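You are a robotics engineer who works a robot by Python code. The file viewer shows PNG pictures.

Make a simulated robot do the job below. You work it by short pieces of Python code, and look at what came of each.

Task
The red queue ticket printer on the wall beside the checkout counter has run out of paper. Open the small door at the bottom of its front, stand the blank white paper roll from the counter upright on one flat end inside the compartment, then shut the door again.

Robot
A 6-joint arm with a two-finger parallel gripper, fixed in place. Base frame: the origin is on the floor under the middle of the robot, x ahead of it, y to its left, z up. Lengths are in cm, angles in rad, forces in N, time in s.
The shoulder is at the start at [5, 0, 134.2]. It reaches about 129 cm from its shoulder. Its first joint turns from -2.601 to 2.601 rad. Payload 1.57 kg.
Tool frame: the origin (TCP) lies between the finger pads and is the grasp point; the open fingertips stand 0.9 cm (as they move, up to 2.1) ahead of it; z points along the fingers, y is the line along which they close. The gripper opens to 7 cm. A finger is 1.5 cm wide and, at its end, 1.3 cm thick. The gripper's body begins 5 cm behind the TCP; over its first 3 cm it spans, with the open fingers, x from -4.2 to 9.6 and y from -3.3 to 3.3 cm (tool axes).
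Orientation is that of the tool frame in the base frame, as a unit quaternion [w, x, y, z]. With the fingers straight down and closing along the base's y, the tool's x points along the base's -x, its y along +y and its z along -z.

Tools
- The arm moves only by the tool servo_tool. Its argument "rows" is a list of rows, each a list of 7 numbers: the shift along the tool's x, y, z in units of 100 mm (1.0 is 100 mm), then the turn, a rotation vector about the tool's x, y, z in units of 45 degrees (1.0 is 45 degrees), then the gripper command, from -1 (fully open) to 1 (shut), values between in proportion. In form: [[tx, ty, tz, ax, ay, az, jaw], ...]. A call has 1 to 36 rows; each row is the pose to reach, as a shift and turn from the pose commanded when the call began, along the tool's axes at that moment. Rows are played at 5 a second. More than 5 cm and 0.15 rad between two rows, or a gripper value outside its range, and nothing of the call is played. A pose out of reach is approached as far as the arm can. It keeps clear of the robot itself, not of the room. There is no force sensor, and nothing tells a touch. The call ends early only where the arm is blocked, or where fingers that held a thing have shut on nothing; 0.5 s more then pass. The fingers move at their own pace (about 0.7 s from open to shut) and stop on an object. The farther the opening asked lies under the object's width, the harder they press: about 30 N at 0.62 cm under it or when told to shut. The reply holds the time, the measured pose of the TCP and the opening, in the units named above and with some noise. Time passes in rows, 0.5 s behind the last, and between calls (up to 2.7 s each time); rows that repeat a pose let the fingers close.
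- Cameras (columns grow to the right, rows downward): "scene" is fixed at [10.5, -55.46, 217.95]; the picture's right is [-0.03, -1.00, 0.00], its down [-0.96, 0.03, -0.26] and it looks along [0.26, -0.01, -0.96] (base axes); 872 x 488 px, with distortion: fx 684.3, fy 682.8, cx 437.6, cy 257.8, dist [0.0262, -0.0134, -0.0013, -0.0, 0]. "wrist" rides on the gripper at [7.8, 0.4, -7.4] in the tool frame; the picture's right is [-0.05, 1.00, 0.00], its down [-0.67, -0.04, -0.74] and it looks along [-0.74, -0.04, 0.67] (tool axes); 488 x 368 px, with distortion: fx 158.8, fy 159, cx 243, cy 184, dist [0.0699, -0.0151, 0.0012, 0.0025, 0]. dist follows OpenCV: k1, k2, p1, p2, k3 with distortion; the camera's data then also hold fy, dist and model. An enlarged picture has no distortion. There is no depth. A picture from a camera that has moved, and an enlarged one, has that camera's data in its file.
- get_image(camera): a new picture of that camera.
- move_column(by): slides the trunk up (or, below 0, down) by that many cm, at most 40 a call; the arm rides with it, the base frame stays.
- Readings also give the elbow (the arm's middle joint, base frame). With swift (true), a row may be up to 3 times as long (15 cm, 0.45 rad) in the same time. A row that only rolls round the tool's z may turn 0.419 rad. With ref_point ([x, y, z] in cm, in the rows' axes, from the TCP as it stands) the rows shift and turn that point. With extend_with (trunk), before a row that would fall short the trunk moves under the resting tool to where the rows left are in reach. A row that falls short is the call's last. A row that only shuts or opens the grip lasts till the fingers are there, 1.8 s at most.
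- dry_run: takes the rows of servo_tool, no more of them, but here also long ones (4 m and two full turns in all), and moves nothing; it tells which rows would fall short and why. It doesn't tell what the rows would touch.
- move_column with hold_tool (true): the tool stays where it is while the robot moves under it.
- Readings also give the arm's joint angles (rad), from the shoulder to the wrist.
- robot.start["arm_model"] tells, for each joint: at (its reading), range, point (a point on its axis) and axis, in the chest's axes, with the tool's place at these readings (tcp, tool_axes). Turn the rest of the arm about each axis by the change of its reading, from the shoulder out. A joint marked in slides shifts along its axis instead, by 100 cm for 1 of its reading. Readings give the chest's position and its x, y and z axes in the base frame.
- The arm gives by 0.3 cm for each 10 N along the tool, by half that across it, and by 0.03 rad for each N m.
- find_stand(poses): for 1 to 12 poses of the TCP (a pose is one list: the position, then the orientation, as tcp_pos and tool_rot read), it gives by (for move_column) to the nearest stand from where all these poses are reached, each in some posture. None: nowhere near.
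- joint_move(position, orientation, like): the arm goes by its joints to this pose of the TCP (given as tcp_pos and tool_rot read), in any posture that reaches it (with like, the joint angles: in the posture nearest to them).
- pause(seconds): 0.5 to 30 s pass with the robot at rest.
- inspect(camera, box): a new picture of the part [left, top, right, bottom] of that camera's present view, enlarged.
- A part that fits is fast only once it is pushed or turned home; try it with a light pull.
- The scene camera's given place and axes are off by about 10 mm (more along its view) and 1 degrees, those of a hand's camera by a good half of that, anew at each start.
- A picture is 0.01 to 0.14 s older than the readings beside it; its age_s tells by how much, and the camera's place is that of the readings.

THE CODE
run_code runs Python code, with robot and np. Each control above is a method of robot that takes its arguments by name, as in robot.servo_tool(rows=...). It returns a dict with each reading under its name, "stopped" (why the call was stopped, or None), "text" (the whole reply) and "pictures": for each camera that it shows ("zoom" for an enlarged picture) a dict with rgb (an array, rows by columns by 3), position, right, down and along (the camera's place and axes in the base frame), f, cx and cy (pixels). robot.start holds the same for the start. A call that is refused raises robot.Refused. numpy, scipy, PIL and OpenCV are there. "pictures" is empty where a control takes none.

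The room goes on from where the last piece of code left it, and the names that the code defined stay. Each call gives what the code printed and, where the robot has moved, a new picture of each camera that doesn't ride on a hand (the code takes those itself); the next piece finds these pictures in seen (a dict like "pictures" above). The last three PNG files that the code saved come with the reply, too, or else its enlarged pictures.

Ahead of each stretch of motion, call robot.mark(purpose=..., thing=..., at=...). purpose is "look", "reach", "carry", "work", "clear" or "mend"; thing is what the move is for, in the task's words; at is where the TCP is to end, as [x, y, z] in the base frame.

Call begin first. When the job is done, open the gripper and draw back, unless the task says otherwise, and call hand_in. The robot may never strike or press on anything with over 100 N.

Request:
begin()

```text
The code runs in /workdir/runs/start0.
time: 0.0
tcp_pos: [32.29, -64.44, 115.55]
tool_rot: [0.001, 0.0, 1.0, 0.0]
finger_gap: 6.96
joint angles: [1.169, 0.0, 0.117, 0.103, 0.0, -1.571, -1.169]
elbow: [28.24, -55.28, 134.15]
trunk travel left (down, up): [-83.7, 13.3]
chest position: [0.08, 0.02, 134.19]
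chest axes: [[1.0, 0.0, 0.0002], [0.0, 1.0, 0.0], [-0.0002, 0.0, 1.0]]
at 0 s; pictures: scene
```

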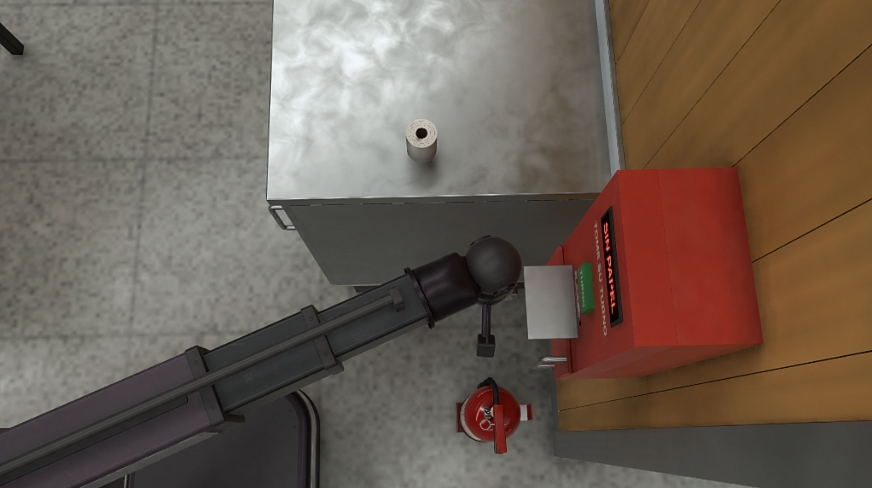

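```python
import json
from PIL import Image
s=robot.start
for k,v in s.items():
    if k!='pictures': print(k, v)
print({k:(v if k!='rgb' else None) for k,v in s['pictures']['scene'].items()})
r=robot.get_image(camera='wrist')
print({k:(v if k!='rgb' else None) for k,v in r['pictures']['wrist'].items()})
Image.fromarray(r['pictures']['wrist']['rgb']).resize((976,736),Image.LANCZOS).save('w0.png')
W0=r['pictures']['wrist']
r=robot.inspect(camera='scene',box=[490,220,670,400]); Z1=r['pictures']['zoom']
Image.fromarray(Z1['rgb']).save('z1.png')
r=robot.inspect(camera='scene',box=[370,100,470,180]); Z2=r['pictures']['zoom']
Image.fromarray(Z2['rgb']).save('z2.png')
```

```text
stopped None
text time: 0.0
tcp_pos: [32.29, -64.44, 115.55]
tool_rot: [0.001, 0.0, 1.0, 0.0]
finger_gap: 6.96
joint angles: [1.169, 0.0, 0.117, 0.103, 0.0, -1.571, -1.169]
elbow: [28.24, -55.28, 134.15]
trunk travel left (down, up): [-83.7, 13.3]
chest position: [0.08, 0.02, 134.19]
chest axes: [[1.0, 0.0, 0.0002], [0.0, 1.0, 0.0], [-0.0002, 0.0, 1.0]]
time 0.0
tcp_pos [32.29, -64.44, 115.55]
tool_rot [0.001, 0.0, 1.0, 0.0]
finger_gap 6.96
joint angles [1.169, 0.0, 0.117, 0.103, 0.0, -1.571, -1.169]
elbow [28.24, -55.28, 134.15]
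trunk travel left (down, up) [-83.7, 13.3]
chest position [0.08, 0.02, 134.19]
chest axes [[1.0, 0.0, 0.0002], [0.0, 1.0, 0.0], [-0.0002, 0.0, 1.0]]
arm_model {'at': [1.16989, 0.00017, 0.11729, 0.10263, -0.00017, -1.57062, -1.17007], 'range': [[-2.56563, 2.56563], [0.0, 0.0], [0.0, 0.31416], [0.0, 0.31416], [-2.86234, 2.86234], [-2.00713, 2.00713], [-3.00197, 3.00197]], 'point': [[5.02, 0.0, -10.99], [5.02, 0.0, 0.01], [23.64, -43.93, 0.01], [28.43, -55.23, 0.01], [28.43, -55.23, 0.01], [32.33, -64.44, 0.01], [32.33, -64.44, -6.49]], 'axis': [[-0.0002, 0.0, -1.0], [0.0, 0.0, 0.0], [0.3902, -0.9207, 0.0], [0.3902, -0.9207, 0.0], [0.3902, -0.9207, 0.0], [-0.9207, -0.3902, 0.0003], [-0.0002, -0.0002, -1.0]], 'slides': [False, False, True, True, False, False, False], 'tcp': [32.33, -64.44, -18.6], 'tool_axes': [[-1.0, 0.0, 0.0002], [0.0, 1.0, -0.0002], [-0.0002, -0.0002, -1.0]]}
{'position': array([ 10.5 , -55.46, 217.95]), 'right': array([-0.0329, -0.9995,  0.    ]), 'down': array([-0.9643,  0.0317, -0.2628]), 'along': array([ 0.2626, -0.0086, -0.9649]), 'f': 684.3, 'cx': 437.6, 'cy': 257.8, 'fy': 682.8, 'dist': array([ 0.0262, -0.0134, -0.0013, -0.    ,  0.    ]), 'model': 'radial', 'age_s': 0.07, 'rgb': None}
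{'position': array([ 24.59, -64.08, 122.89]), 'right': array([ 5.400e-02,  9.986e-01, -2.000e-04]), 'down': array([ 0.6669, -0.0359,  0.7444]), 'along': array([ 0.7432, -0.0403, -0.6678]), 'f': 158.8, 'cx': 243.0, 'cy': 184.0, 'fy': 159.0, 'dist': array([ 0.0699, -0.0151,  0.0012,  0.0025,  0.    ]), 'model': 'radial', 'age_s': 0.045, 'rgb': None}
at 0 s; pictures: w0.png, z1.png, z2.png
```

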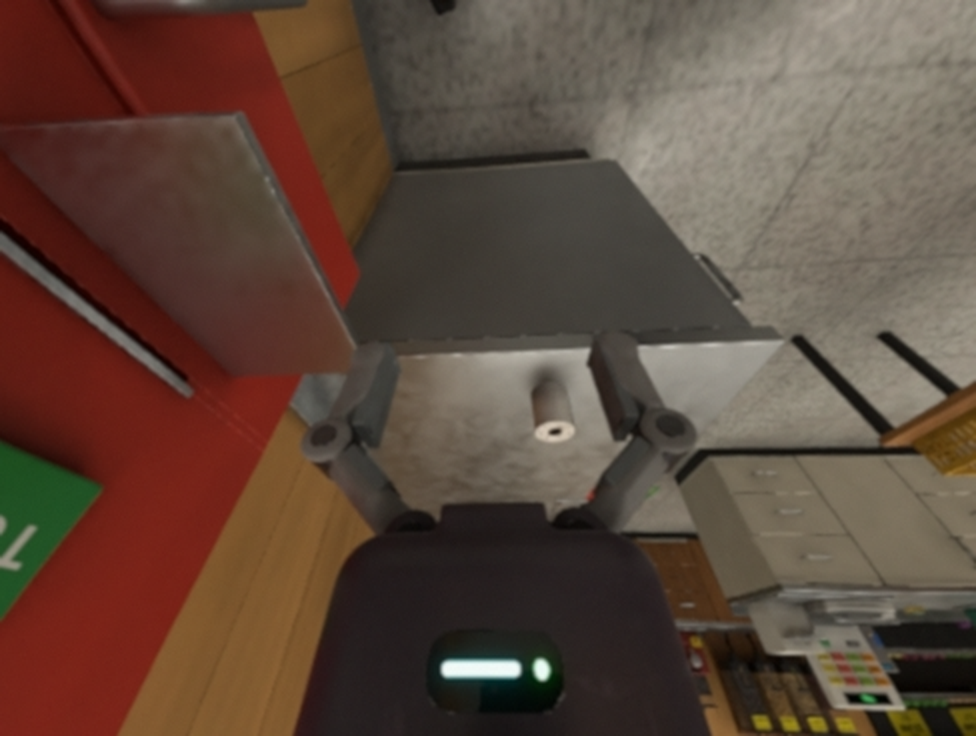

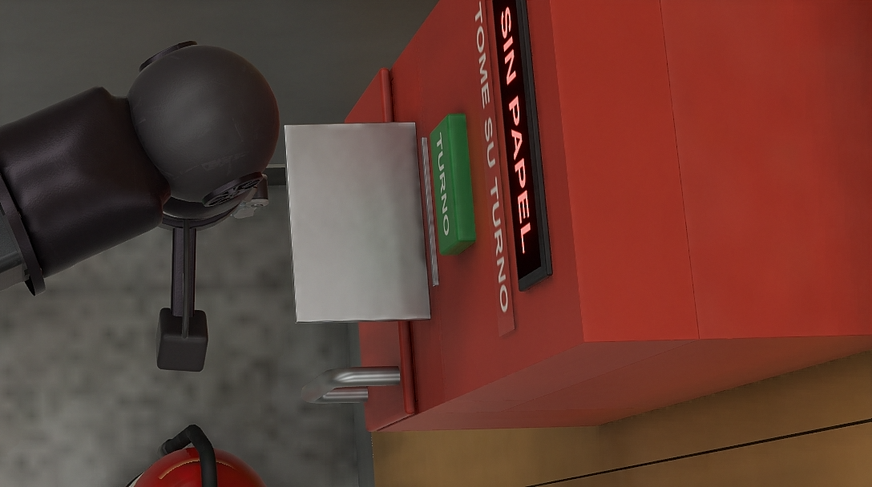

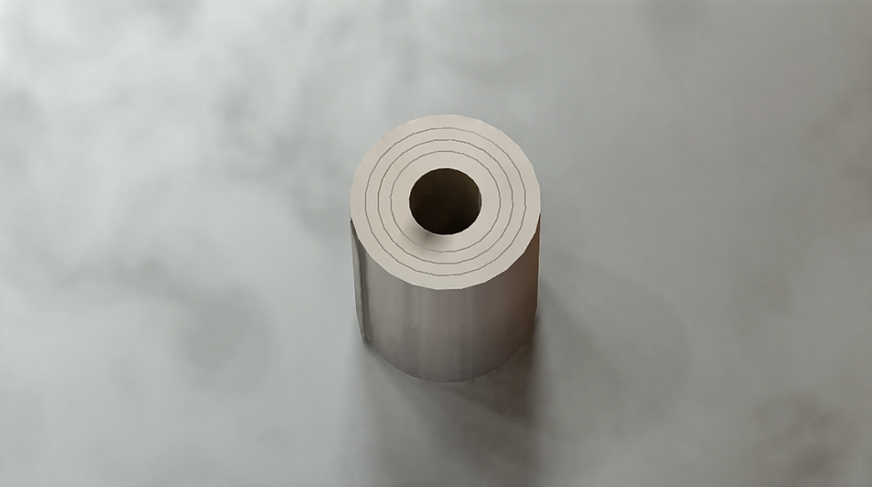

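```python
import cv2
from scipy.spatial.transform import Rotation as Rot
S0=robot.start['pictures']['scene']
def ray(P,u,v):
    K=np.array([[P['f'],0,P['cx']],[0,P.get('fy',P['f']),P['cy']],[0,0,1.]])
    d=P.get('dist',None)
    if d is None: d=np.zeros(5)
    x,y=cv2.undistortPointsIter(np.array([[[u,v]]],float),K,np.array(d,float),None,None,(3,100,1e-9))[0,0]
    r=x*np.array(P['right'])+y*np.array(P['down'])+np.array(P['along'])
    return np.array(P['position'],float), r/np.linalg.norm(r)
def proj(P,X):
    X=np.atleast_2d(np.array(X,float))-P['position']
    c=np.stack([X@P['right'],X@P['down'],X@P['along']],1)
    K=np.array([[P['f'],0,P['cx']],[0,P.get('fy',P['f']),P['cy']],[0,0,1.]])
    d=P.get('dist',None)
    if d is None: d=np.zeros(5)
    return cv2.projectPoints(c,np.zeros(3),np.zeros(3),K,np.array(d,float))[0][:,0]
def tri(*rs):
    A=np.zeros((3,3));b=np.zeros(3)
    for o,d in rs:
        M=np.eye(3)-np.outer(d,d);A+=M;b+=M@o
    X=np.linalg.solve(A,b)
    return X.round(2),[round(float(np.linalg.norm(np.cross(X-o,d))),2) for o,d in rs]
def hit(r,ax,val):
    o,d=r;return (o+d*(val-o[ax])/d[ax]).round(2)
def zoom(cam,box,name):
    P=robot.inspect(camera=cam,box=box)['pictures']['zoom'];Image.fromarray(P['rgb']).save(name);return P
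Z3=zoom('scene',[520,335,600,385],'z3.png')
Z4=zoom('wrist',[0,0,200,150],'z4.png')
Z5=zoom('wrist',[240,170,320,230],'z5.png')
print({k:(v if k!='rgb' else v.shape) for k,v in Z4.items()})
print('roll top',tri(ray(Z2,445,201),ray(W0,554/2,431/2)))
print('shelf near front',tri(ray(Z1,297,322),ray(W0,242/2,113/2)))
print('shelf far front',tri(ray(Z1,285,125),ray(W0,368/2,373/2)))
print('shelf far back',tri(ray(Z1,415,122),ray(W0,231/2,376/2)))
print('counter corner',tri(ray(S0,267,200),ray(W0,786/2,339/2)))
```

```text
{'position': array([ 24.59, -64.08, 122.89]), 'right': array([ 5.400e-02,  9.986e-01, -2.000e-04]), 'down': array([ 0.6669, -0.0359,  0.7444]), 'along': array([ 0.7432, -0.0403, -0.6678]), 'f': 406.8, 'cx': 592.9, 'cy': 451.0, 'age_s': 0.045, 'rgb': (372, 488, 3)}
roll top (array([ 68.86, -55.03,  96.63]), [0.81, 0.81])
shelf near front (array([ 25.86, -69.89, 113.21]), [0.26, 0.26])
shelf far front (array([ 37.31, -70.61, 111.73]), [0.49, 0.49])
shelf far back (array([ 37.27, -78.11, 111.62]), [0.3, 0.3])
counter corner (array([ 59.41, -22.83,  87.75]), [0.32, 0.32])
at 0 s; pictures: z3.png, z4.png, z5.png
```

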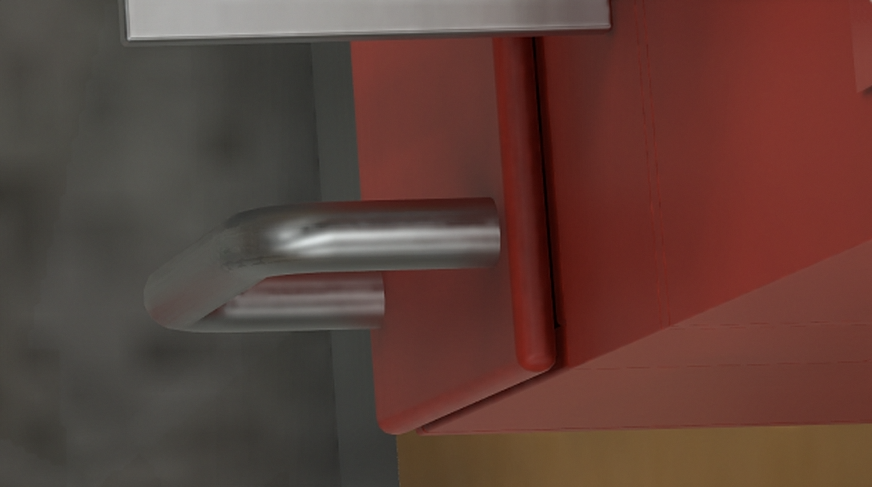

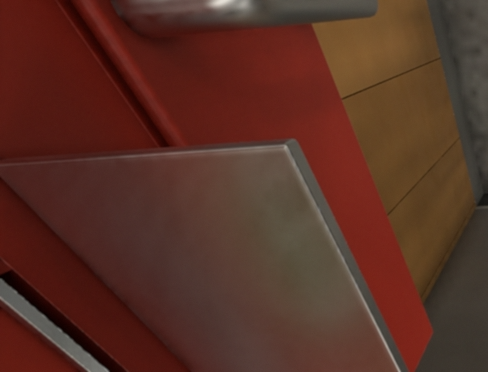

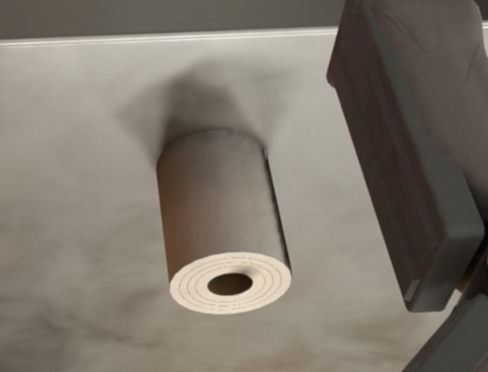

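```python
Z6=zoom('scene',[500,230,600,290],'z6.png')
Z7=zoom('scene',[520,150,800,390],'z7.png')
Z8=zoom('wrist',[110,90,250,220],'z8.png')
```

```text
at 0 s; pictures: z6.png, z7.png, z8.png
```

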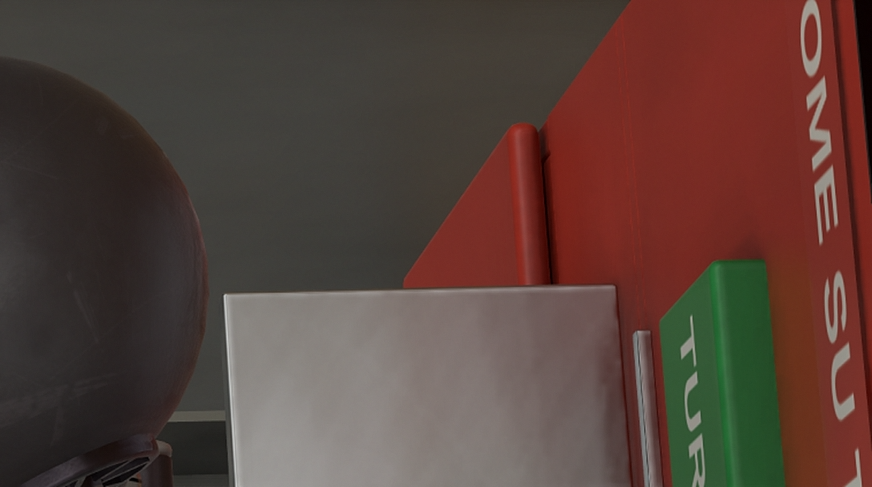

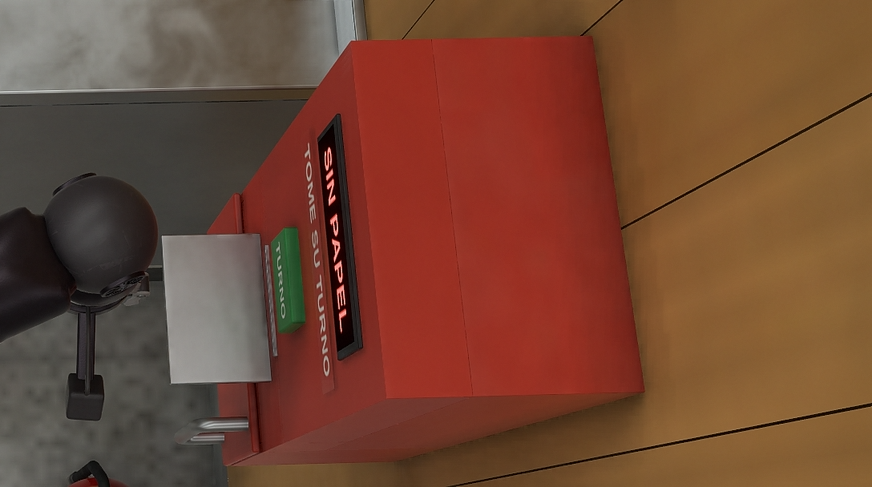

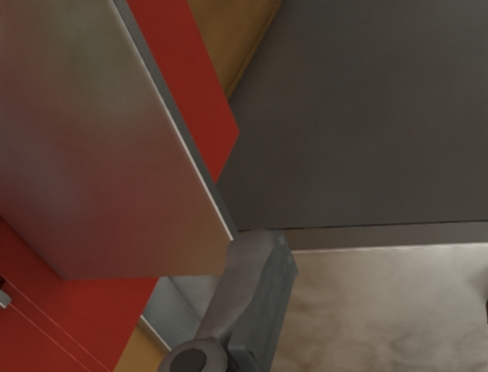

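```python
from scipy.optimize import least_squares
def q2R(q): return Rot.from_quat([q[1],q[2],q[3],q[0]]).as_matrix()
def R2q(R):
    x,y,z,w=Rot.from_matrix(R).as_quat();return [w,x,y,z]
R_start=q2R(robot.start['tool_rot'])
for P in (W0,Z4,Z5,Z8): P['toolR']=R_start
par=dict(sx=0,sy=0,sz=0,srx=0,sry=0,srz=0,wx=0,wy=0,wz=0,wrx=0,wry=0,wrz=0,
 yaw=0,px=31.5,py=-78,pw=11,pd=14,pt=135,pb=95, shw=5.7,shd=7.7,shz=112,dw=10.5,dt=108,db=95,dth=0.8,
 rx=69,ry=-55,rt=96,cz=88,cx=59.4,cy=-22.8,cy2=-70)
prior=dict(sx=(0,.7),sy=(0,.7),sz=(0,1.2),srx=(0,.012),sry=(0,.012),srz=(0,.012),wx=(0,.4),wy=(0,.4),wz=(0,.4),wrx=(0,.007),wry=(0,.007),wrz=(0,.007),yaw=(0,.1),dth=(.8,.3))
def corr(P,p):
    Q=dict(P)
    if 'toolR' in P:
        T=P['toolR'];dR=Rot.from_rotvec(T@[p['wrx'],p['wry'],p['wrz']]).as_matrix();dp=T@[p['wx'],p['wy'],p['wz']]
    else:
        dR=Rot.from_rotvec([p['srx'],p['sry'],p['srz']]).as_matrix();dp=np.array([p['sx'],p['sy'],p['sz']])
    Q['position']=P['position']+dp
    for k in('right','down','along'):Q[k]=dR@P[k]
    return Q
def PR(p,a,b,z):
    c,s=np.cos(p['yaw']),np.sin(p['yaw']);return np.array([p['px']+c*a-s*b,p['py']+s*a+c*b,z])
obs=[
(Z7,(351,41),lambda p:PR(p,p['pw'],0,p['pt']),1),
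(Z7,(592,36),lambda p:PR(p,p['pw'],-p['pd'],p['pt']),1),
(Z7,(645,392),lambda p:PR(p,-p['pw'],-p['pd'],p['pt']),1),
(Z7,(386,398),lambda p:PR(p,-p['pw'],0,p['pt']),1),
(Z1,(584,341),lambda p:PR(p,-p['pw'],0,p['pt']),1),
(Z3,(420,437),lambda p:PR(p,-p['pw'],0,p['pb']),4),
(Z1,(601,425),lambda p:PR(p,-p['pw'],-p['pd'],p['pb']),4),
(Z6,(224,294),lambda p:PR(p,p['shw'],p['shd'],p['shz']),2),
(Z6,(616,285),lambda p:PR(p,p['shw'],0,p['shz']),2),
(Z3,(127,42),lambda p:PR(p,-p['shw'],p['shd'],p['shz']),2),
(Z3,(612,29),lambda p:PR(p,-p['shw'],0,p['shz']),2),
(Z3,(521,373),lambda p:PR(p,-p['dw'],p['dth'],p['dt']),5),
(Z3,(378,436),lambda p:PR(p,-p['dw'],p['dth'],p['db']),5),
(Z6,(509,124),lambda p:PR(p,p['dw'],p['dth'],p['dt']),4),
(Z6,(403,279),lambda p:PR(p,p['dw'],p['dth'],p['db']),4),
(Z8,(240,133),lambda p:PR(p,p['dw'],p['dth'],p['db']),3),
(Z8,(63,279),lambda p:PR(p,p['shw'],0,p['shz']),2),
(Z4,(287,145),lambda p:PR(p,-p['shw'],p['shd'],p['shz']),2),
(Z4,(-14,161),lambda p:PR(p,-p['shw'],0,p['shz']),5),
(Z2,(445.5,201.5),lambda p:np.array([p['rx'],p['ry'],p['rt']]),2),
(Z5,(230,283),lambda p:np.array([p['rx'],p['ry'],p['rt']]),2),
(Z2,(447,297),lambda p:np.array([p['rx'],p['ry'],p['cz']]),4),
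(Z5,(213,162),lambda p:np.array([p['rx'],p['ry'],p['cz']]),4),
(S0,(267,199.5),lambda p:np.array([p['cx'],p['cy'],p['cz']]),1),
(W0,(393,169.5),lambda p:np.array([p['cx'],p['cy'],p['cz']]),1),
(Z1,(203,122),lambda p:np.array([32.38,-64.44,134.19]),4),
]
def fit(verbose=True):
    global par
    ks=list(par)
    def res(x):
        p=dict(zip(ks,x));o=[]
        for P,uv,f,s in obs:
            o+=list((proj(corr(P,p),f(p))[0]-uv)/s)
        for k,(m,s) in prior.items():o.append((p[k]-m)/s)
        for k in ks:o.append((p[k]-par[k])/1000)
        return np.array(o)
    so=least_squares(res,[par[k] for k in ks],x_scale='jac')
    sd=np.sqrt(np.diag(np.linalg.inv(so.jac.T@so.jac)))
    par=dict(zip(ks,so.x))
    if verbose:
        print(' '.join(f'{k}={v:.3f}({s:.2f})' for k,v,s in zip(ks,so.x,sd)))
        print(so.fun[:2*len(obs)].reshape(-1,2).round(1).tolist())
fit()
```

```text
sx=0.854(0.33) sy=0.192(0.30) sz=0.106(1.07) srx=-0.018(0.00) sry=0.007(0.00) srz=0.006(0.01) wx=0.456(0.21) wy=-0.055(0.20) wz=0.056(0.40) wrx=0.000(0.01) wry=-0.004(0.01) wrz=0.001(0.01) yaw=-0.001(0.01) px=32.156(0.22) py=-79.906(0.27) pw=10.994(0.14) pd=15.030(0.20) pt=138.816(0.43) pb=91.839(0.82) shw=5.965(0.07) shd=7.948(0.10) shz=110.295(0.51) dw=10.960(0.14) dt=104.654(0.63) db=91.327(0.77) dth=0.733(0.07) rx=68.171(0.54) ry=-55.913(0.32) rt=97.179(0.71) cz=89.670(0.81) cx=57.847(0.51) cy=-25.136(0.59) cy2=-70.000(1000.00)
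[[-0.5, -0.5], [0.3, 0.2], [-0.2, -0.2], [0.2, -0.0], [-0.3, 0.1], [0.2, -0.2], [-0.6, 0.4], [-0.2, 0.0], [0.5, 0.4], [-0.1, -0.6], [0.2, 0.2], [-0.1, -0.2], [-0.2, 0.3], [0.2, 0.1], [0.0, -0.1], [0.1, 0.2], [0.6, 0.5], [-0.5, -0.8], [0.5, 0.6], [-0.0, -0.2], [0.1, -0.2], [-0.1, 0.5], [-0.5, 0.3], [-0.3, 0.5], [-0.3, 0.7], [-0.0, 0.2]]
at 0 s; pictures: none, as the robot has not moved
```

```python
C=lambda P:corr(P,par)
yd=par['py']+par['dth']
print('upper post base',hit(ray(C(Z3),497,233),1,yd),hit(ray(C(Z3),494,198),1,yd),hit(ray(C(Z3),497,267),1,yd))
print('lower post base',hit(ray(C(Z3),381,297),1,yd),hit(ray(C(Z3),381,329),1,yd))
a=hit(ray(C(Z3),497,233),1,yd);b=hit(ray(C(Z3),381,297),1,yd)
print('lower outer',hit(ray(C(Z3),144,300),2,b[2]+.5),' upper corner',hit(ray(C(Z3),262,240),2,a[2]))
print('roll', hit(ray(C(Z2),350,202),2,par['rt']),hit(ray(C(Z2),541,202),2,par['rt']),hit(ray(C(Z2),445,114),2,par['rt']),hit(ray(C(Z2),445,290),2,par['rt']))
print('counter edge',hit(ray(C(S0),600,192),2,par['cz']),hit(ray(C(S0),420,196),2,par['cz']))
print('handle in wrist',hit(ray(C(Z4),378,5),0,a[0]),hit(ray(C(Z4),125,5),0,a[0]))
print('opening top corners', hit(ray(C(Z3),560,327),1,par['py']),hit(ray(C(Z6),549,153),1,par['py']))
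print('ext top', hit(ray(C(S0),497,415),2,45))
Z9=zoom('scene',[400,220,560,370],'z9.png')
Z10=zoom('wrist',[130,140,370,320],'z10.png')
```

```text
upper post base [ 23.66 -79.17 103.54] [ 24.26 -79.17 103.5 ] [ 23.1  -79.17 103.33]
lower post base [ 23.69 -79.17  92.64] [ 23.11 -79.17  92.42]
lower outer [ 23.69 -74.63  93.14]  upper corner [ 23.64 -75.11 103.54]
roll [ 68.18 -52.9   97.18] [ 68.07 -58.91  97.18] [ 71.15 -55.95  97.18] [ 65.13 -55.83  97.18]
counter edge [ 58.19 -91.31  89.67] [ 58.1  -55.35  89.67]
handle in wrist [ 23.66 -85.76  62.16] [ 23.66 -76.04 107.48]
opening top corners [ 21.93 -79.91 104.6 ] [ 42.39 -79.91 104.92]
ext top [ 16.57 -73.21  45.  ]
at 0 s; pictures: z9.png, z10.png
```

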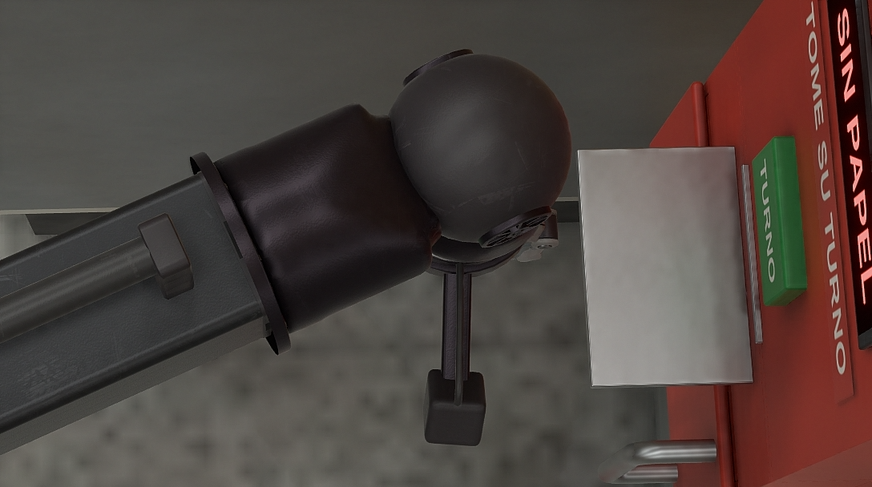

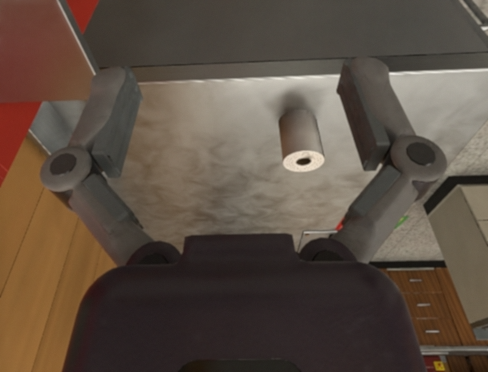

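```python
AM=robot.start['arm_model'];CH=np.array(robot.start['chest position'])
def fk(q,chest=CH):
    p=np.array(AM['tcp']);R=np.array(AM['tool_axes']).T
    for i in range(6,-1,-1):
        d=q[i]-AM['at'][i];a=np.array(AM['axis'][i]);o=np.array(AM['point'][i])
        if not a.any():continue
        if AM['slides'][i]:p=p+a*d*100
        else:
            M=Rot.from_rotvec(a*d).as_matrix();p=o+M@(p-o);R=M@R
    return p+chest,R
def RH(head,pitch=0):
    h,t=np.radians([head,pitch]);z=np.array([np.cos(h)*np.cos(t),np.sin(h)*np.cos(t),-np.sin(t)])
    x=np.array([np.cos(h)*np.sin(t),np.sin(h)*np.sin(t),np.cos(t)]);return np.stack([x,np.cross(z,x),z],1)
J=lambda gap:float(np.clip(1-gap/3.5,-1,1))
cmd=[np.array(robot.start['tcp_pos']),R_start]
def rows_of(path,base=None):
    p0,R0=base or cmd
    return [[*(R0.T@(np.array(p)-p0)/10),*(Rot.from_matrix(R0.T@R).as_rotvec()/(np.pi/4)),J(g)] for p,R,g in path]
def ikH(p,head):
    w=np.array(p)-18.6*RH(head)[:,2];d=w[:2]-[5.1,0.02];r=np.linalg.norm(d);ah=np.arctan2(d[1],d[0]);s=(r-70)/100+.22
    return np.array([-ah,0,s/2,s/2,-np.pi/2,np.radians(head)-ah,-np.pi/2])
q0=np.array(AM['at']);q1=ikH([23.7,-66.5,134.2],-90);print(q1,fk(q1),RH(-90))
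sm=lambda t:t*t*(3-2*t)
N=20
path1=[]
for i in range(1,N+1):
    t=i/N;s=.5*t+.5*sm(t);p,R=fk(q0+(q1-q0)*s);path1.append((p,R,7-2.5*s))
    print(p.round(1),(p+R@[9.6,0,-7]).round(1))
path1[-1]=(path1[-1][0],RH(-90),4.5)
print(robot.dry_run(rows=rows_of(path1))['text'])
for dz in(3,6,10,36):
    print(dz,robot.dry_run(rows=rows_of(path1+[(path1[-1][0]-[0,0,dz],RH(-90),4.5)]))['text'])
```

```text
[ 1.20054971  0.          0.01701587  0.01701587 -1.57079633 -0.37024662
 -1.57079633] (array([ 23.69338247, -66.5067032 , 134.19917035]), array([[-5.35327683e-05, -1.00000001e+00, -1.49235173e-04],
       [-3.93501351e-07,  1.49235191e-04, -1.00000003e+00],
       [ 1.00000002e+00, -5.35727090e-05, -4.01490327e-07]])) [[ 0.000000e+00 -1.000000e+00  6.123234e-17]
 [-0.000000e+00 -6.123234e-17 -1.000000e+00]
 [ 1.000000e+00  0.000000e+00 -0.000000e+00]]
[ 31.6 -64.9 115.6] [ 22.2 -64.6 122.9]
[ 30.7 -65.4 115.7] [ 21.5 -64.9 123.3]
[ 29.5 -66.  116. ] [ 20.7 -65.2 123.9]
[ 28.3 -66.7 116.4] [ 19.9 -65.5 124.7]
[ 27.1 -67.4 117.1] [ 19.  -65.8 125.7]
[ 25.8 -68.1 117.9] [ 18.3 -66.  126.9]
[ 24.6 -68.8 119. ] [ 17.6 -66.2 128.3]
[ 23.5 -69.3 120.3] [ 17.1 -66.3 129.8]
[ 22.5 -69.7 121.8] [ 16.7 -66.3 131.5]
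[ 21.8 -70.  123.3] [ 16.7 -66.2 133.3]
[ 21.3 -70.2 125. ] [ 16.8 -65.9 135.1]
[ 21.1 -70.1 126.6] [ 17.2 -65.4 136.8]
[ 21.  -70.  128.2] [ 17.8 -64.8 138.4]
[ 21.2 -69.6 129.6] [ 18.6 -64.1 139.8]
[ 21.5 -69.2 130.8] [ 19.4 -63.4 141. ]
[ 21.9 -68.7 131.9] [ 20.4 -62.5 141.9]
[ 22.4 -68.1 132.7] [ 21.3 -61.7 142.7]
[ 22.9 -67.5 133.4] [ 22.2 -60.9 143.2]
[ 23.3 -67.  133.9] [ 23.  -60.1 143.6]
[ 23.7 -66.5 134.2] [ 23.7 -59.5 143.8]
every row is in reach
3 would fall short: row 21 (row 21: joint 3 at its end (1 is at the shoulder); short by 2.8 cm and 0.0 rad; no clear posture reaches the last pose from here; with extend_with the robot looks for a place from which the rows are in reach)
6 would fall short: row 21 (row 21: joint 3 at its end (1 is at the shoulder); short by 5.8 cm and 0.0 rad; no clear posture reaches the last pose from here; with extend_with the robot looks for a place from which the rows are in reach)
10 would fall short: row 21 (row 21: joint 3 at its end (1 is at the shoulder); short by 9.8 cm and 0.0 rad; the last pose is in reach with the trunk moved by -10.0 cm; with extend_with the robot looks for a place from which the rows are in reach)
36 would fall short: row 21 (row 21: joint 3 at its end (1 is at the shoulder); short by 35.8 cm and 0.0 rad; no clear posture reaches the last pose from here; with extend_with the robot looks for a place from which the rows are in reach)
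at 0 s; pictures: scene
```

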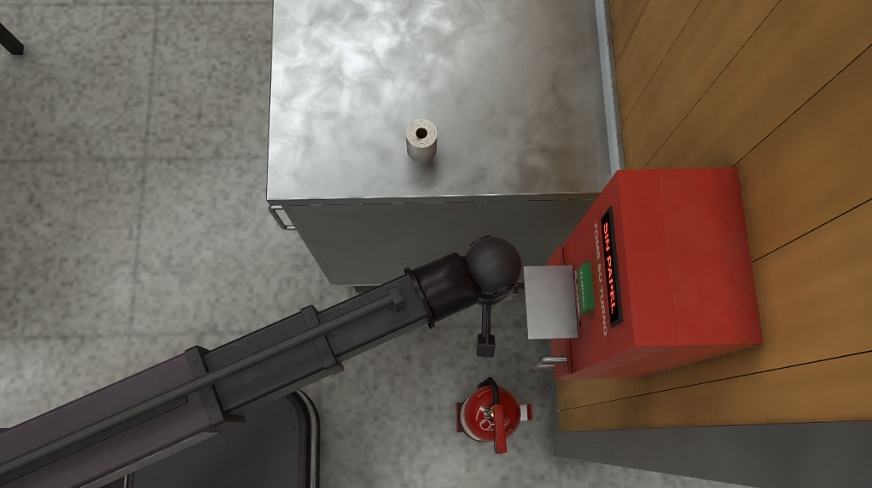

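```python
def go(path,**kw):
    global cmd,last
    last=robot.servo_tool(rows=rows_of(path),**kw)
    print(last['text'])
    if last['stopped'] is None: cmd=[np.array(path[-1][0],float),path[-1][1]]
    else: cmd=[np.array(last['tcp_pos']),q2R(last['tool_rot'])]
    return last
def col(by):
    global cmd,last
    last=robot.move_column(by=float(by));print(last['text']);cmd=[cmd[0]+[0,0,by],cmd[1]];return last
def wpic(name,box=None):
    r=robot.get_image(camera='wrist') if box is None else robot.inspect(camera='wrist',box=box)
    P=r['pictures']['wrist' if box is None else 'zoom'];P['toolR']=q2R(last['tool_rot'])
    h,w=P['rgb'].shape[:2]
    if name: Image.fromarray(P['rgb']).resize((2*w,2*h),Image.LANCZOS).save(name)
    return P
robot.mark(purpose='reach',thing='handle of the small door',at=[23.7,-75.3,98])
go(path1)
W1=wpic('w1.png')
Z11=zoom('scene',[340,240,600,400],'z11.png')
```

```text
time: 4.5
tcp_pos: [23.73, -66.43, 134.2]
tool_rot: [0.501, 0.501, -0.5, 0.498]
finger_gap: 4.57
joint angles: [1.197, 0.0, 0.024, 0.01, -1.566, -0.375, -1.578]
elbow: [20.09, -38.5, 134.24]
joints allow a turn about the tool's z of: [4.538, -1.396]
trunk travel left (down, up): [-83.7, 13.3]
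chest position: [0.09, 0.02, 134.22]
chest axes: [[1.0, 0.0, 0.0001], [0.0, 1.0, 0.0001], [-0.0001, -0.0001, 1.0]]
at 4 s; pictures: scene, w1.png, z11.png
```

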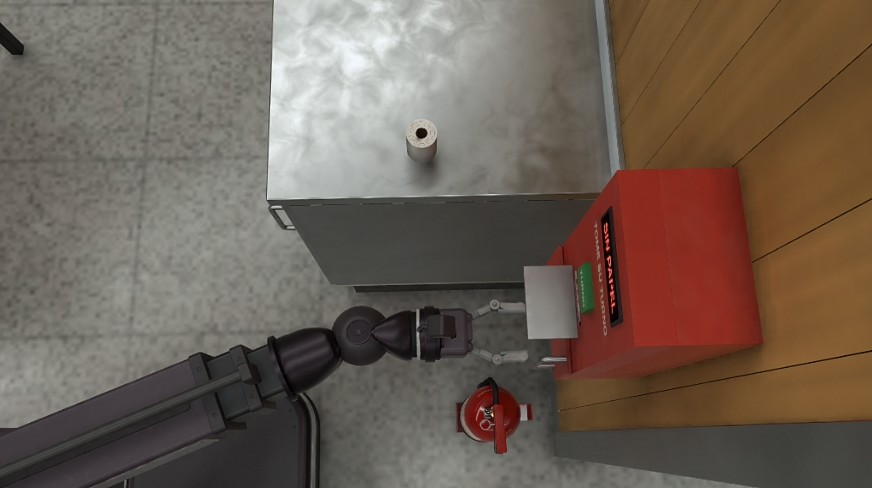

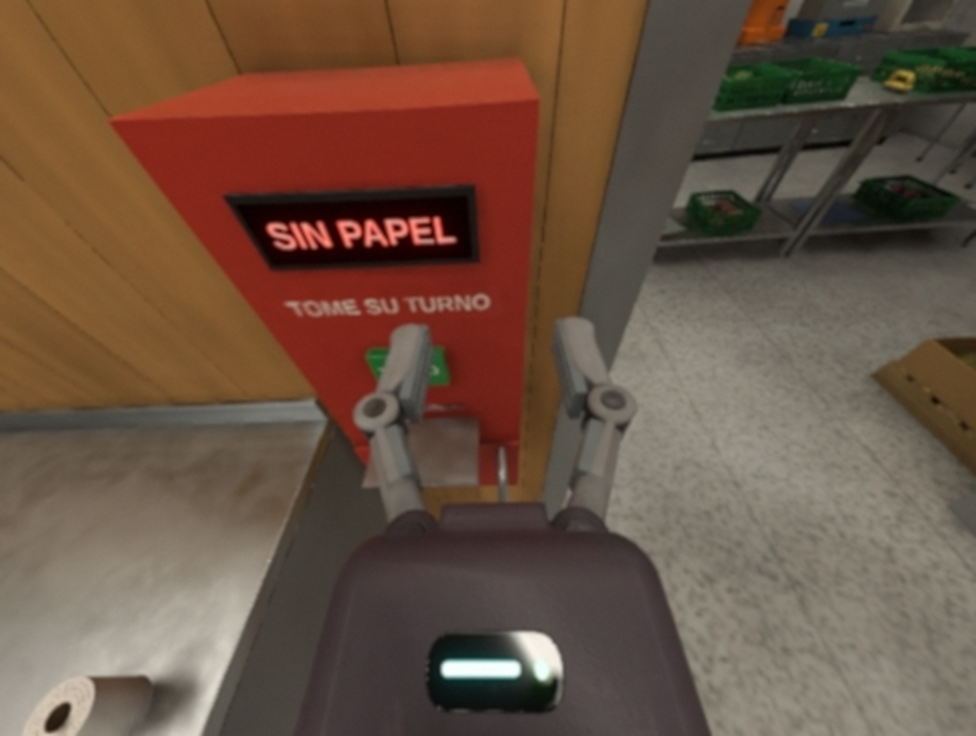

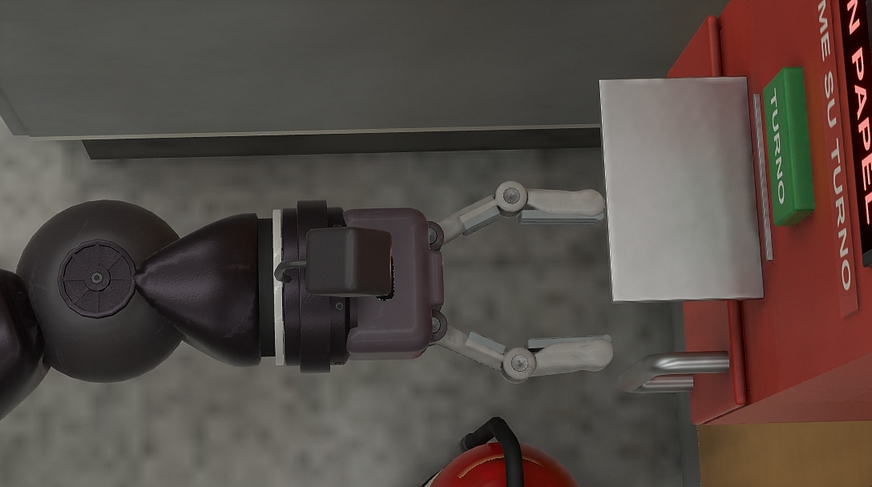

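```python
A1=wpic('a1.png',[40,10,290,190])
A2=wpic('a2.png',[165,185,285,275])
A3=wpic('a3.png',[0,300,90,368])
print(proj(C(A1),[PR(par,a*par['pw'],b,par['pt']) for a in(1,-1) for b in(0,-par['pd'])])*2)
print(proj(C(A2),[PR(par,a*par['shw'],b,par['shz']) for a in(1,-1) for b in(0,par['shd'])])*2)
print(proj(C(A3),[par['rx'],par['ry'],par['rt']])*2)
print(proj(C(Z11),[[23.7,-47.85,134.2],[23.7,-66.45,134.2]]))
for n,uv,z in[('cam front top',(391,262),142.8),('tip',(613,352),134.2),('body',(443,282),135),('sphere',(103,200),134.2),('sphere',(103,383),134.2),('flange',(312,200),134.2),('flange',(315,372),134.2),('knuckle',(518,380),134.9)]:
    print(n,hit(ray(C(Z11),*uv),2,z)-cmd[0])
```

```text
[[ 44.4858931  223.13999391]
 [316.25968805 127.26611338]
 [882.66391446 167.75306526]
 [845.29698071  89.79453392]]
[[190.14926404 215.78341023]
 [119.60196514 484.79726464]
 [595.77863448 203.94033319]
 [589.93082238 474.83681065]]
[[316.89444585 617.91535021]]
[[108.1656757  294.4331706 ]
 [567.26048066 283.40404716]]
cam front top [-0.32338247  7.6067032   8.60082965]
tip [-2.81338247e+00 -1.63329680e+00  8.29651073e-04]
body [0.05661753 5.1667032  0.80082965]
sphere [3.87661753e+00 1.88767032e+01 8.29651073e-04]
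sphere [-3.54338247e+00  1.88567032e+01  8.29651073e-04]
flange [3.67661753e+00 1.03367032e+01 8.29651073e-04]
flange [-3.32338247e+00  1.03867032e+01  8.29651073e-04]
knuckle [-3.91338247  2.3267032   0.70082965]
at 4 s; pictures: a1.png, a2.png, a3.png
```

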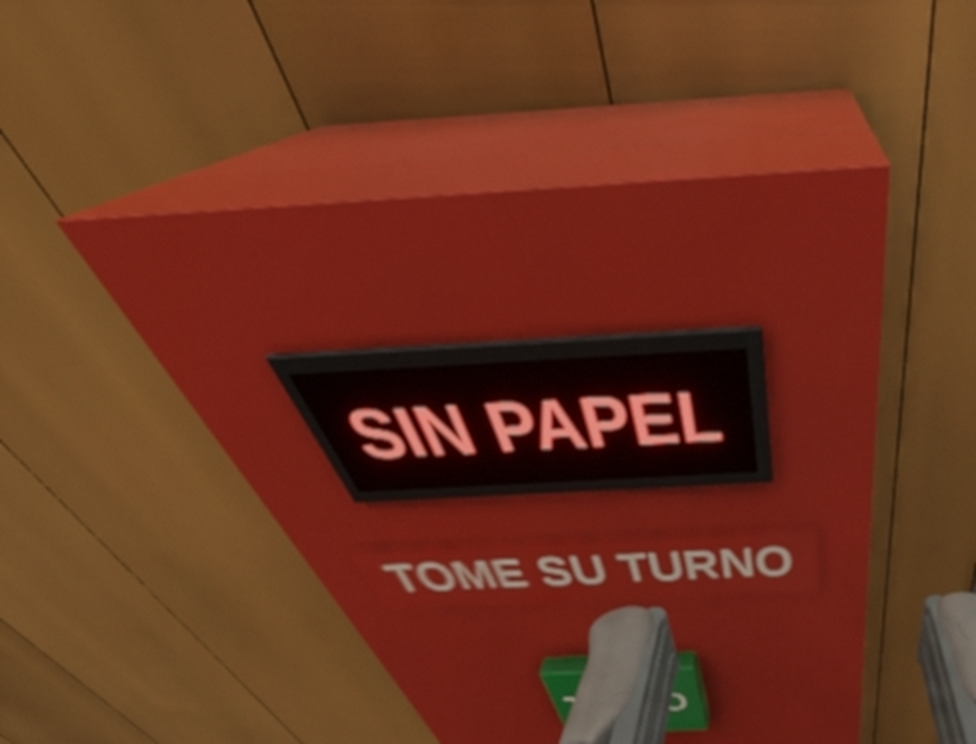

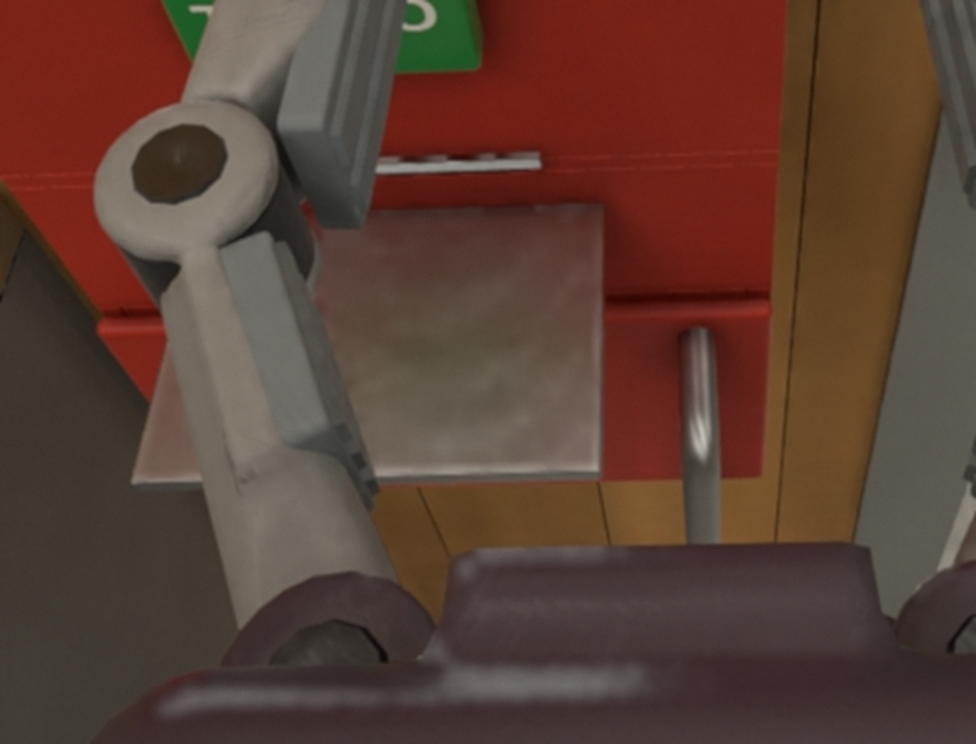

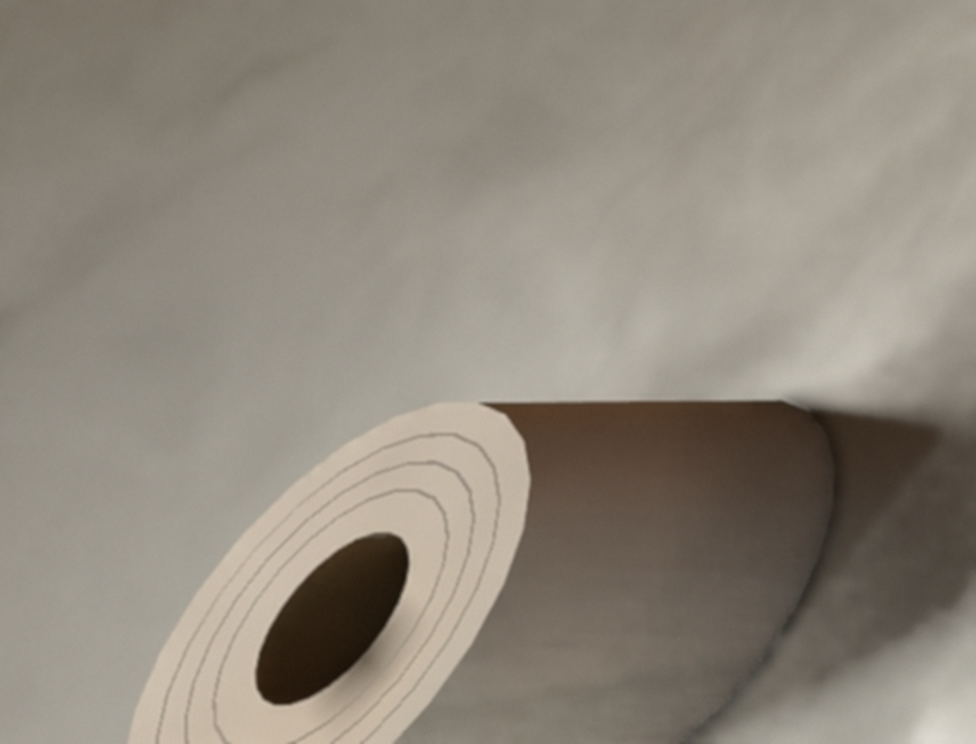

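```python
def o2(P,u,v,f,s=1.5): obs.append((P,((u-.5)/2,(v-.5)/2),f,s))
o2(A1,59,221,lambda p:PR(p,p['pw'],0,p['pt']))
o2(A1,318,127,lambda p:PR(p,p['pw'],-p['pd'],p['pt']))
o2(A1,889,166,lambda p:PR(p,-p['pw'],0,p['pt']))
o2(A1,849,90,lambda p:PR(p,-p['pw'],-p['pd'],p['pt']))
o2(A2,132,482,lambda p:PR(p,p['shw'],p['shd'],p['shz']))
o2(A2,604,204,lambda p:PR(p,-p['shw'],0,p['shz']))
o2(A2,601,473,lambda p:PR(p,-p['shw'],p['shd'],p['shz']))
o2(A2,95,330,lambda p:PR(p,p['dw'],p['dth'],p['dt']),2)
o2(A2,770,315,lambda p:PR(p,-p['dw'],p['dth'],p['dt']),2)
o2(A2,762,477,lambda p:PR(p,-p['dw'],p['dth'],p['db']),2)
o2(A3,333,618,lambda p:np.array([p['rx'],p['ry'],p['rt']]),4)
obs.append((Z11,(103,291.5),lambda p:np.array([23.7,-47.85,134.2]),2))
obs.append((Z11,(515,279.5),lambda p:np.array([23.7,p['cy2'],135.1]),1.5))
fit()
col(-36.2)
W2=wpic('w2.png')
B1=wpic('b1.png',[20,20,320,245])
```

```text
sx=0.864(0.14) sy=-0.103(0.16) sz=-0.007(0.49) srx=-0.017(0.00) sry=0.008(0.00) srz=0.007(0.00) wx=0.566(0.09) wy=-0.205(0.08) wz=0.027(0.11) wrx=-0.002(0.00) wry=-0.003(0.00) wrz=0.000(0.00) yaw=0.000(0.00) px=32.042(0.10) py=-80.006(0.19) pw=10.954(0.08) pd=14.952(0.11) pt=138.933(0.09) pb=91.787(0.51) shw=5.954(0.04) shd=7.934(0.06) shz=110.309(0.21) dw=10.930(0.08) dt=104.741(0.31) db=91.371(0.40) dth=0.741(0.07) rx=67.922(0.31) ry=-55.995(0.08) rt=97.300(0.31) cz=89.800(0.38) cx=57.611(0.29) cy=-25.282(0.27) cy2=-64.403(0.11)
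[[-0.2, -0.6], [0.3, 0.1], [-0.4, -0.3], [0.3, -0.1], [-0.1, 0.1], [0.2, -0.6], [-0.8, 0.4], [-0.2, 0.2], [0.5, 0.5], [-0.2, -0.3], [0.1, 0.4], [-0.1, -0.4], [-0.1, 0.1], [0.4, 0.1], [0.2, -0.1], [-0.1, 0.2], [0.6, 0.5], [-0.4, -0.9], [0.6, 0.6], [-0.0, -0.3], [0.3, -0.0], [-0.1, 0.4], [-0.5, 0.4], [-0.3, 0.5], [-0.3, 0.6], [-0.9, -0.3], [-0.9, 0.2], [1.3, 0.0], [0.3, 0.2], [0.0, 0.0], [-0.1, 0.2], [-0.2, -0.5], [-0.5, -0.5], [-0.1, 0.7], [0.3, -0.3], [0.0, 0.3], [0.3, -0.0], [0.2, 0.3], [-0.0, -0.2]]
time: 8.9
tcp_pos: [23.58, -66.48, 97.9]
tool_rot: [0.5, 0.5, -0.5, 0.5]
finger_gap: 4.57
joint angles: [1.197, 0.0, 0.024, 0.01, -1.571, -0.375, -1.571]
elbow: [20.0, -38.66, 97.96]
trunk travel left (down, up): [-47.5, 49.5]
chest position: [-0.06, -0.01, 98.01]
chest axes: [[1.0, 0.0, 0.0002], [0.0, 1.0, 0.0], [-0.0002, 0.0, 1.0]]
at 9 s; pictures: scene, w2.png, b1.png
```

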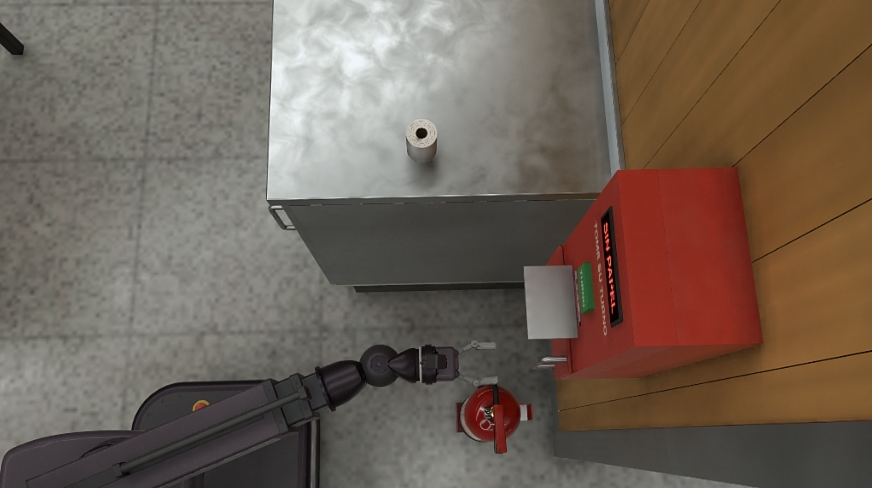

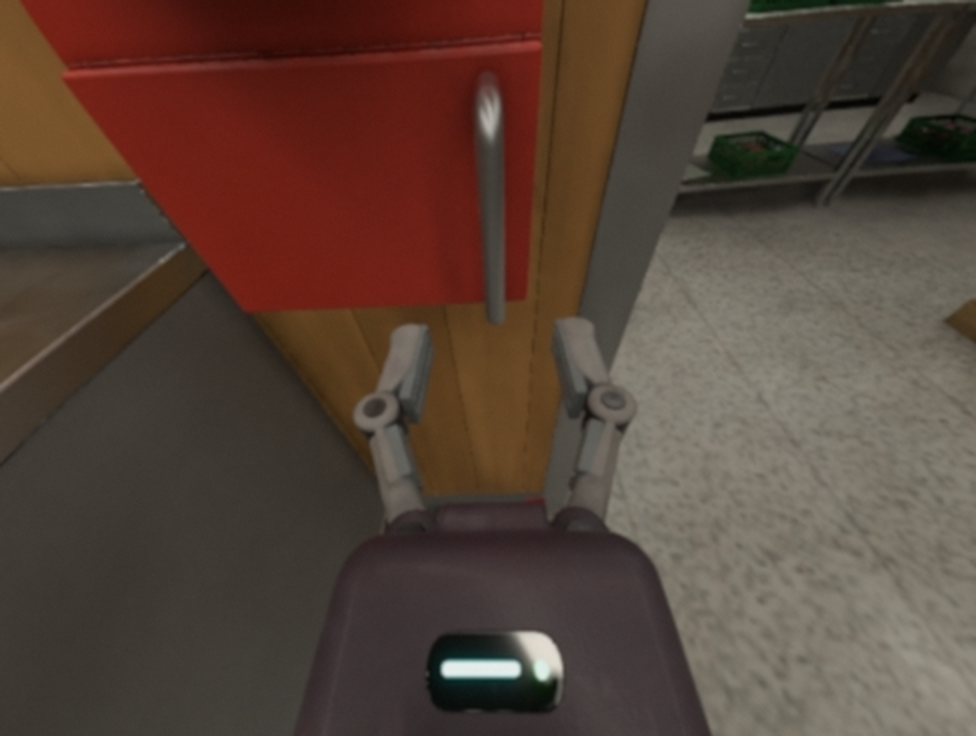

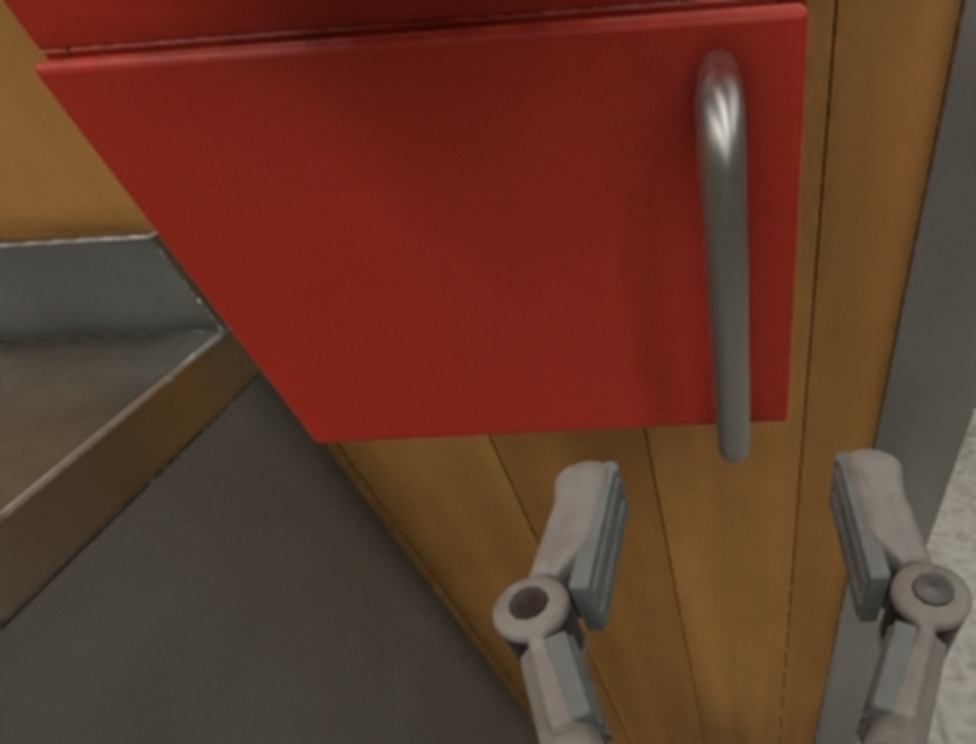

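```python
o2(B1,35,67,lambda p:PR(p,p['dw'],p['dth'],p['dt']),1.5)
o2(B1,807,11,lambda p:PR(p,-p['dw'],p['dth'],p['dt']),1.5)
o2(B1,786,420,lambda p:PR(p,-p['dw'],p['dth'],p['db']),1.5)
o2(B1,316,443,lambda p:PR(p,p['dw'],p['dth'],p['db']),1.5)
fit()
yd=par['py']+par['dth']
a=hit(ray(C(Z3),497,233),1,yd);b=hit(ray(C(Z3),381,297),1,yd);print(a,b)
print('lower outer',hit(ray(C(Z3),144,300),2,b[2]+.7),' bar in wrist',hit(ray(C(B1),726/2,250/2),1,-75.3))
cmd=[np.array([23.57,-66.51,98.0]),RH(-90)]
H0=np.array([23.58,-75.4,98.0])
path=[(cmd[0]+(H0-cmd[0])*s,RH(-90),g) for s,g in[(.15,4.5),(.38,4.2),(.62,3.8),(.82,3.4),(.95,3),(1,3)]]+[(H0,RH(-90),0)]
robot.mark(purpose='reach',thing='handle of the small door',at=H0.tolist())
go(path)
W3=wpic('w3.png')
Z12=zoom('scene',[480,330,590,395],'z12.png')
```

```text
sx=0.860(0.13) sy=-0.095(0.15) sz=-0.018(0.33) srx=-0.017(0.00) sry=0.008(0.00) srz=0.007(0.00) wx=0.554(0.08) wy=-0.193(0.08) wz=0.002(0.09) wrx=-0.001(0.00) wry=-0.003(0.00) wrz=0.001(0.00) yaw=0.001(0.00) px=32.043(0.08) py=-80.001(0.13) pw=10.954(0.06) pd=14.948(0.09) pt=138.942(0.09) pb=91.829(0.43) shw=5.953(0.03) shd=7.931(0.05) shz=110.324(0.14) dw=10.912(0.05) dt=104.750(0.08) db=91.420(0.14) dth=0.734(0.06) rx=67.932(0.27) ry=-55.993(0.08) rt=97.275(0.28) cz=89.775(0.35) cx=57.612(0.27) cy=-25.276(0.24) cy2=-64.402(0.10)
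[[-0.2, -0.6], [0.3, 0.0], [-0.4, -0.3], [0.4, -0.1], [-0.1, 0.1], [0.2, -0.5], [-0.8, 0.4], [-0.2, 0.2], [0.5, 0.5], [-0.2, -0.3], [0.0, 0.4], [-0.0, -0.6], [-0.1, -0.1], [0.4, 0.3], [0.3, 0.0], [-0.1, 0.3], [0.6, 0.4], [-0.4, -0.9], [0.6, 0.6], [-0.0, -0.3], [0.3, -0.1], [-0.1, 0.4], [-0.5, 0.4], [-0.3, 0.5], [-0.3, 0.6], [-0.8, -0.3], [-0.8, 0.1], [1.3, 0.2], [0.2, 0.1], [-0.0, 0.1], [-0.2, 0.1], [-0.3, -0.5], [-0.6, -0.6], [-0.0, 0.7], [0.2, -0.3], [-0.1, 0.3], [0.3, -0.0], [0.2, 0.2], [-0.0, -0.2], [-0.4, 0.5], [0.3, -0.1], [0.5, 0.1], [0.4, -0.3]]
[ 23.55 -79.27 103.64] [ 23.58 -79.27  92.7 ]
lower outer [ 23.56 -74.71  93.4 ]  bar in wrist [ 23.56 -75.3  100.28]
time: 11.1
tcp_pos: [23.48, -75.35, 97.85]
tool_rot: [-0.5, -0.499, 0.5, -0.5]
finger_gap: 1.1
joint angles: [1.255, 0.0, 0.065, 0.052, -1.573, -0.321, -1.569]
elbow: [20.57, -47.29, 98.04]
joints allow a turn about the tool's z of: [4.538, -1.396]
trunk travel left (down, up): [-47.5, 49.5]
chest position: [-0.09, -0.02, 98.03]
chest axes: [[1.0, 0.0, 0.0005], [0.0, 1.0, 0.0001], [-0.0005, -0.0001, 1.0]]
at 11 s; pictures: scene, w3.png, z12.png
```

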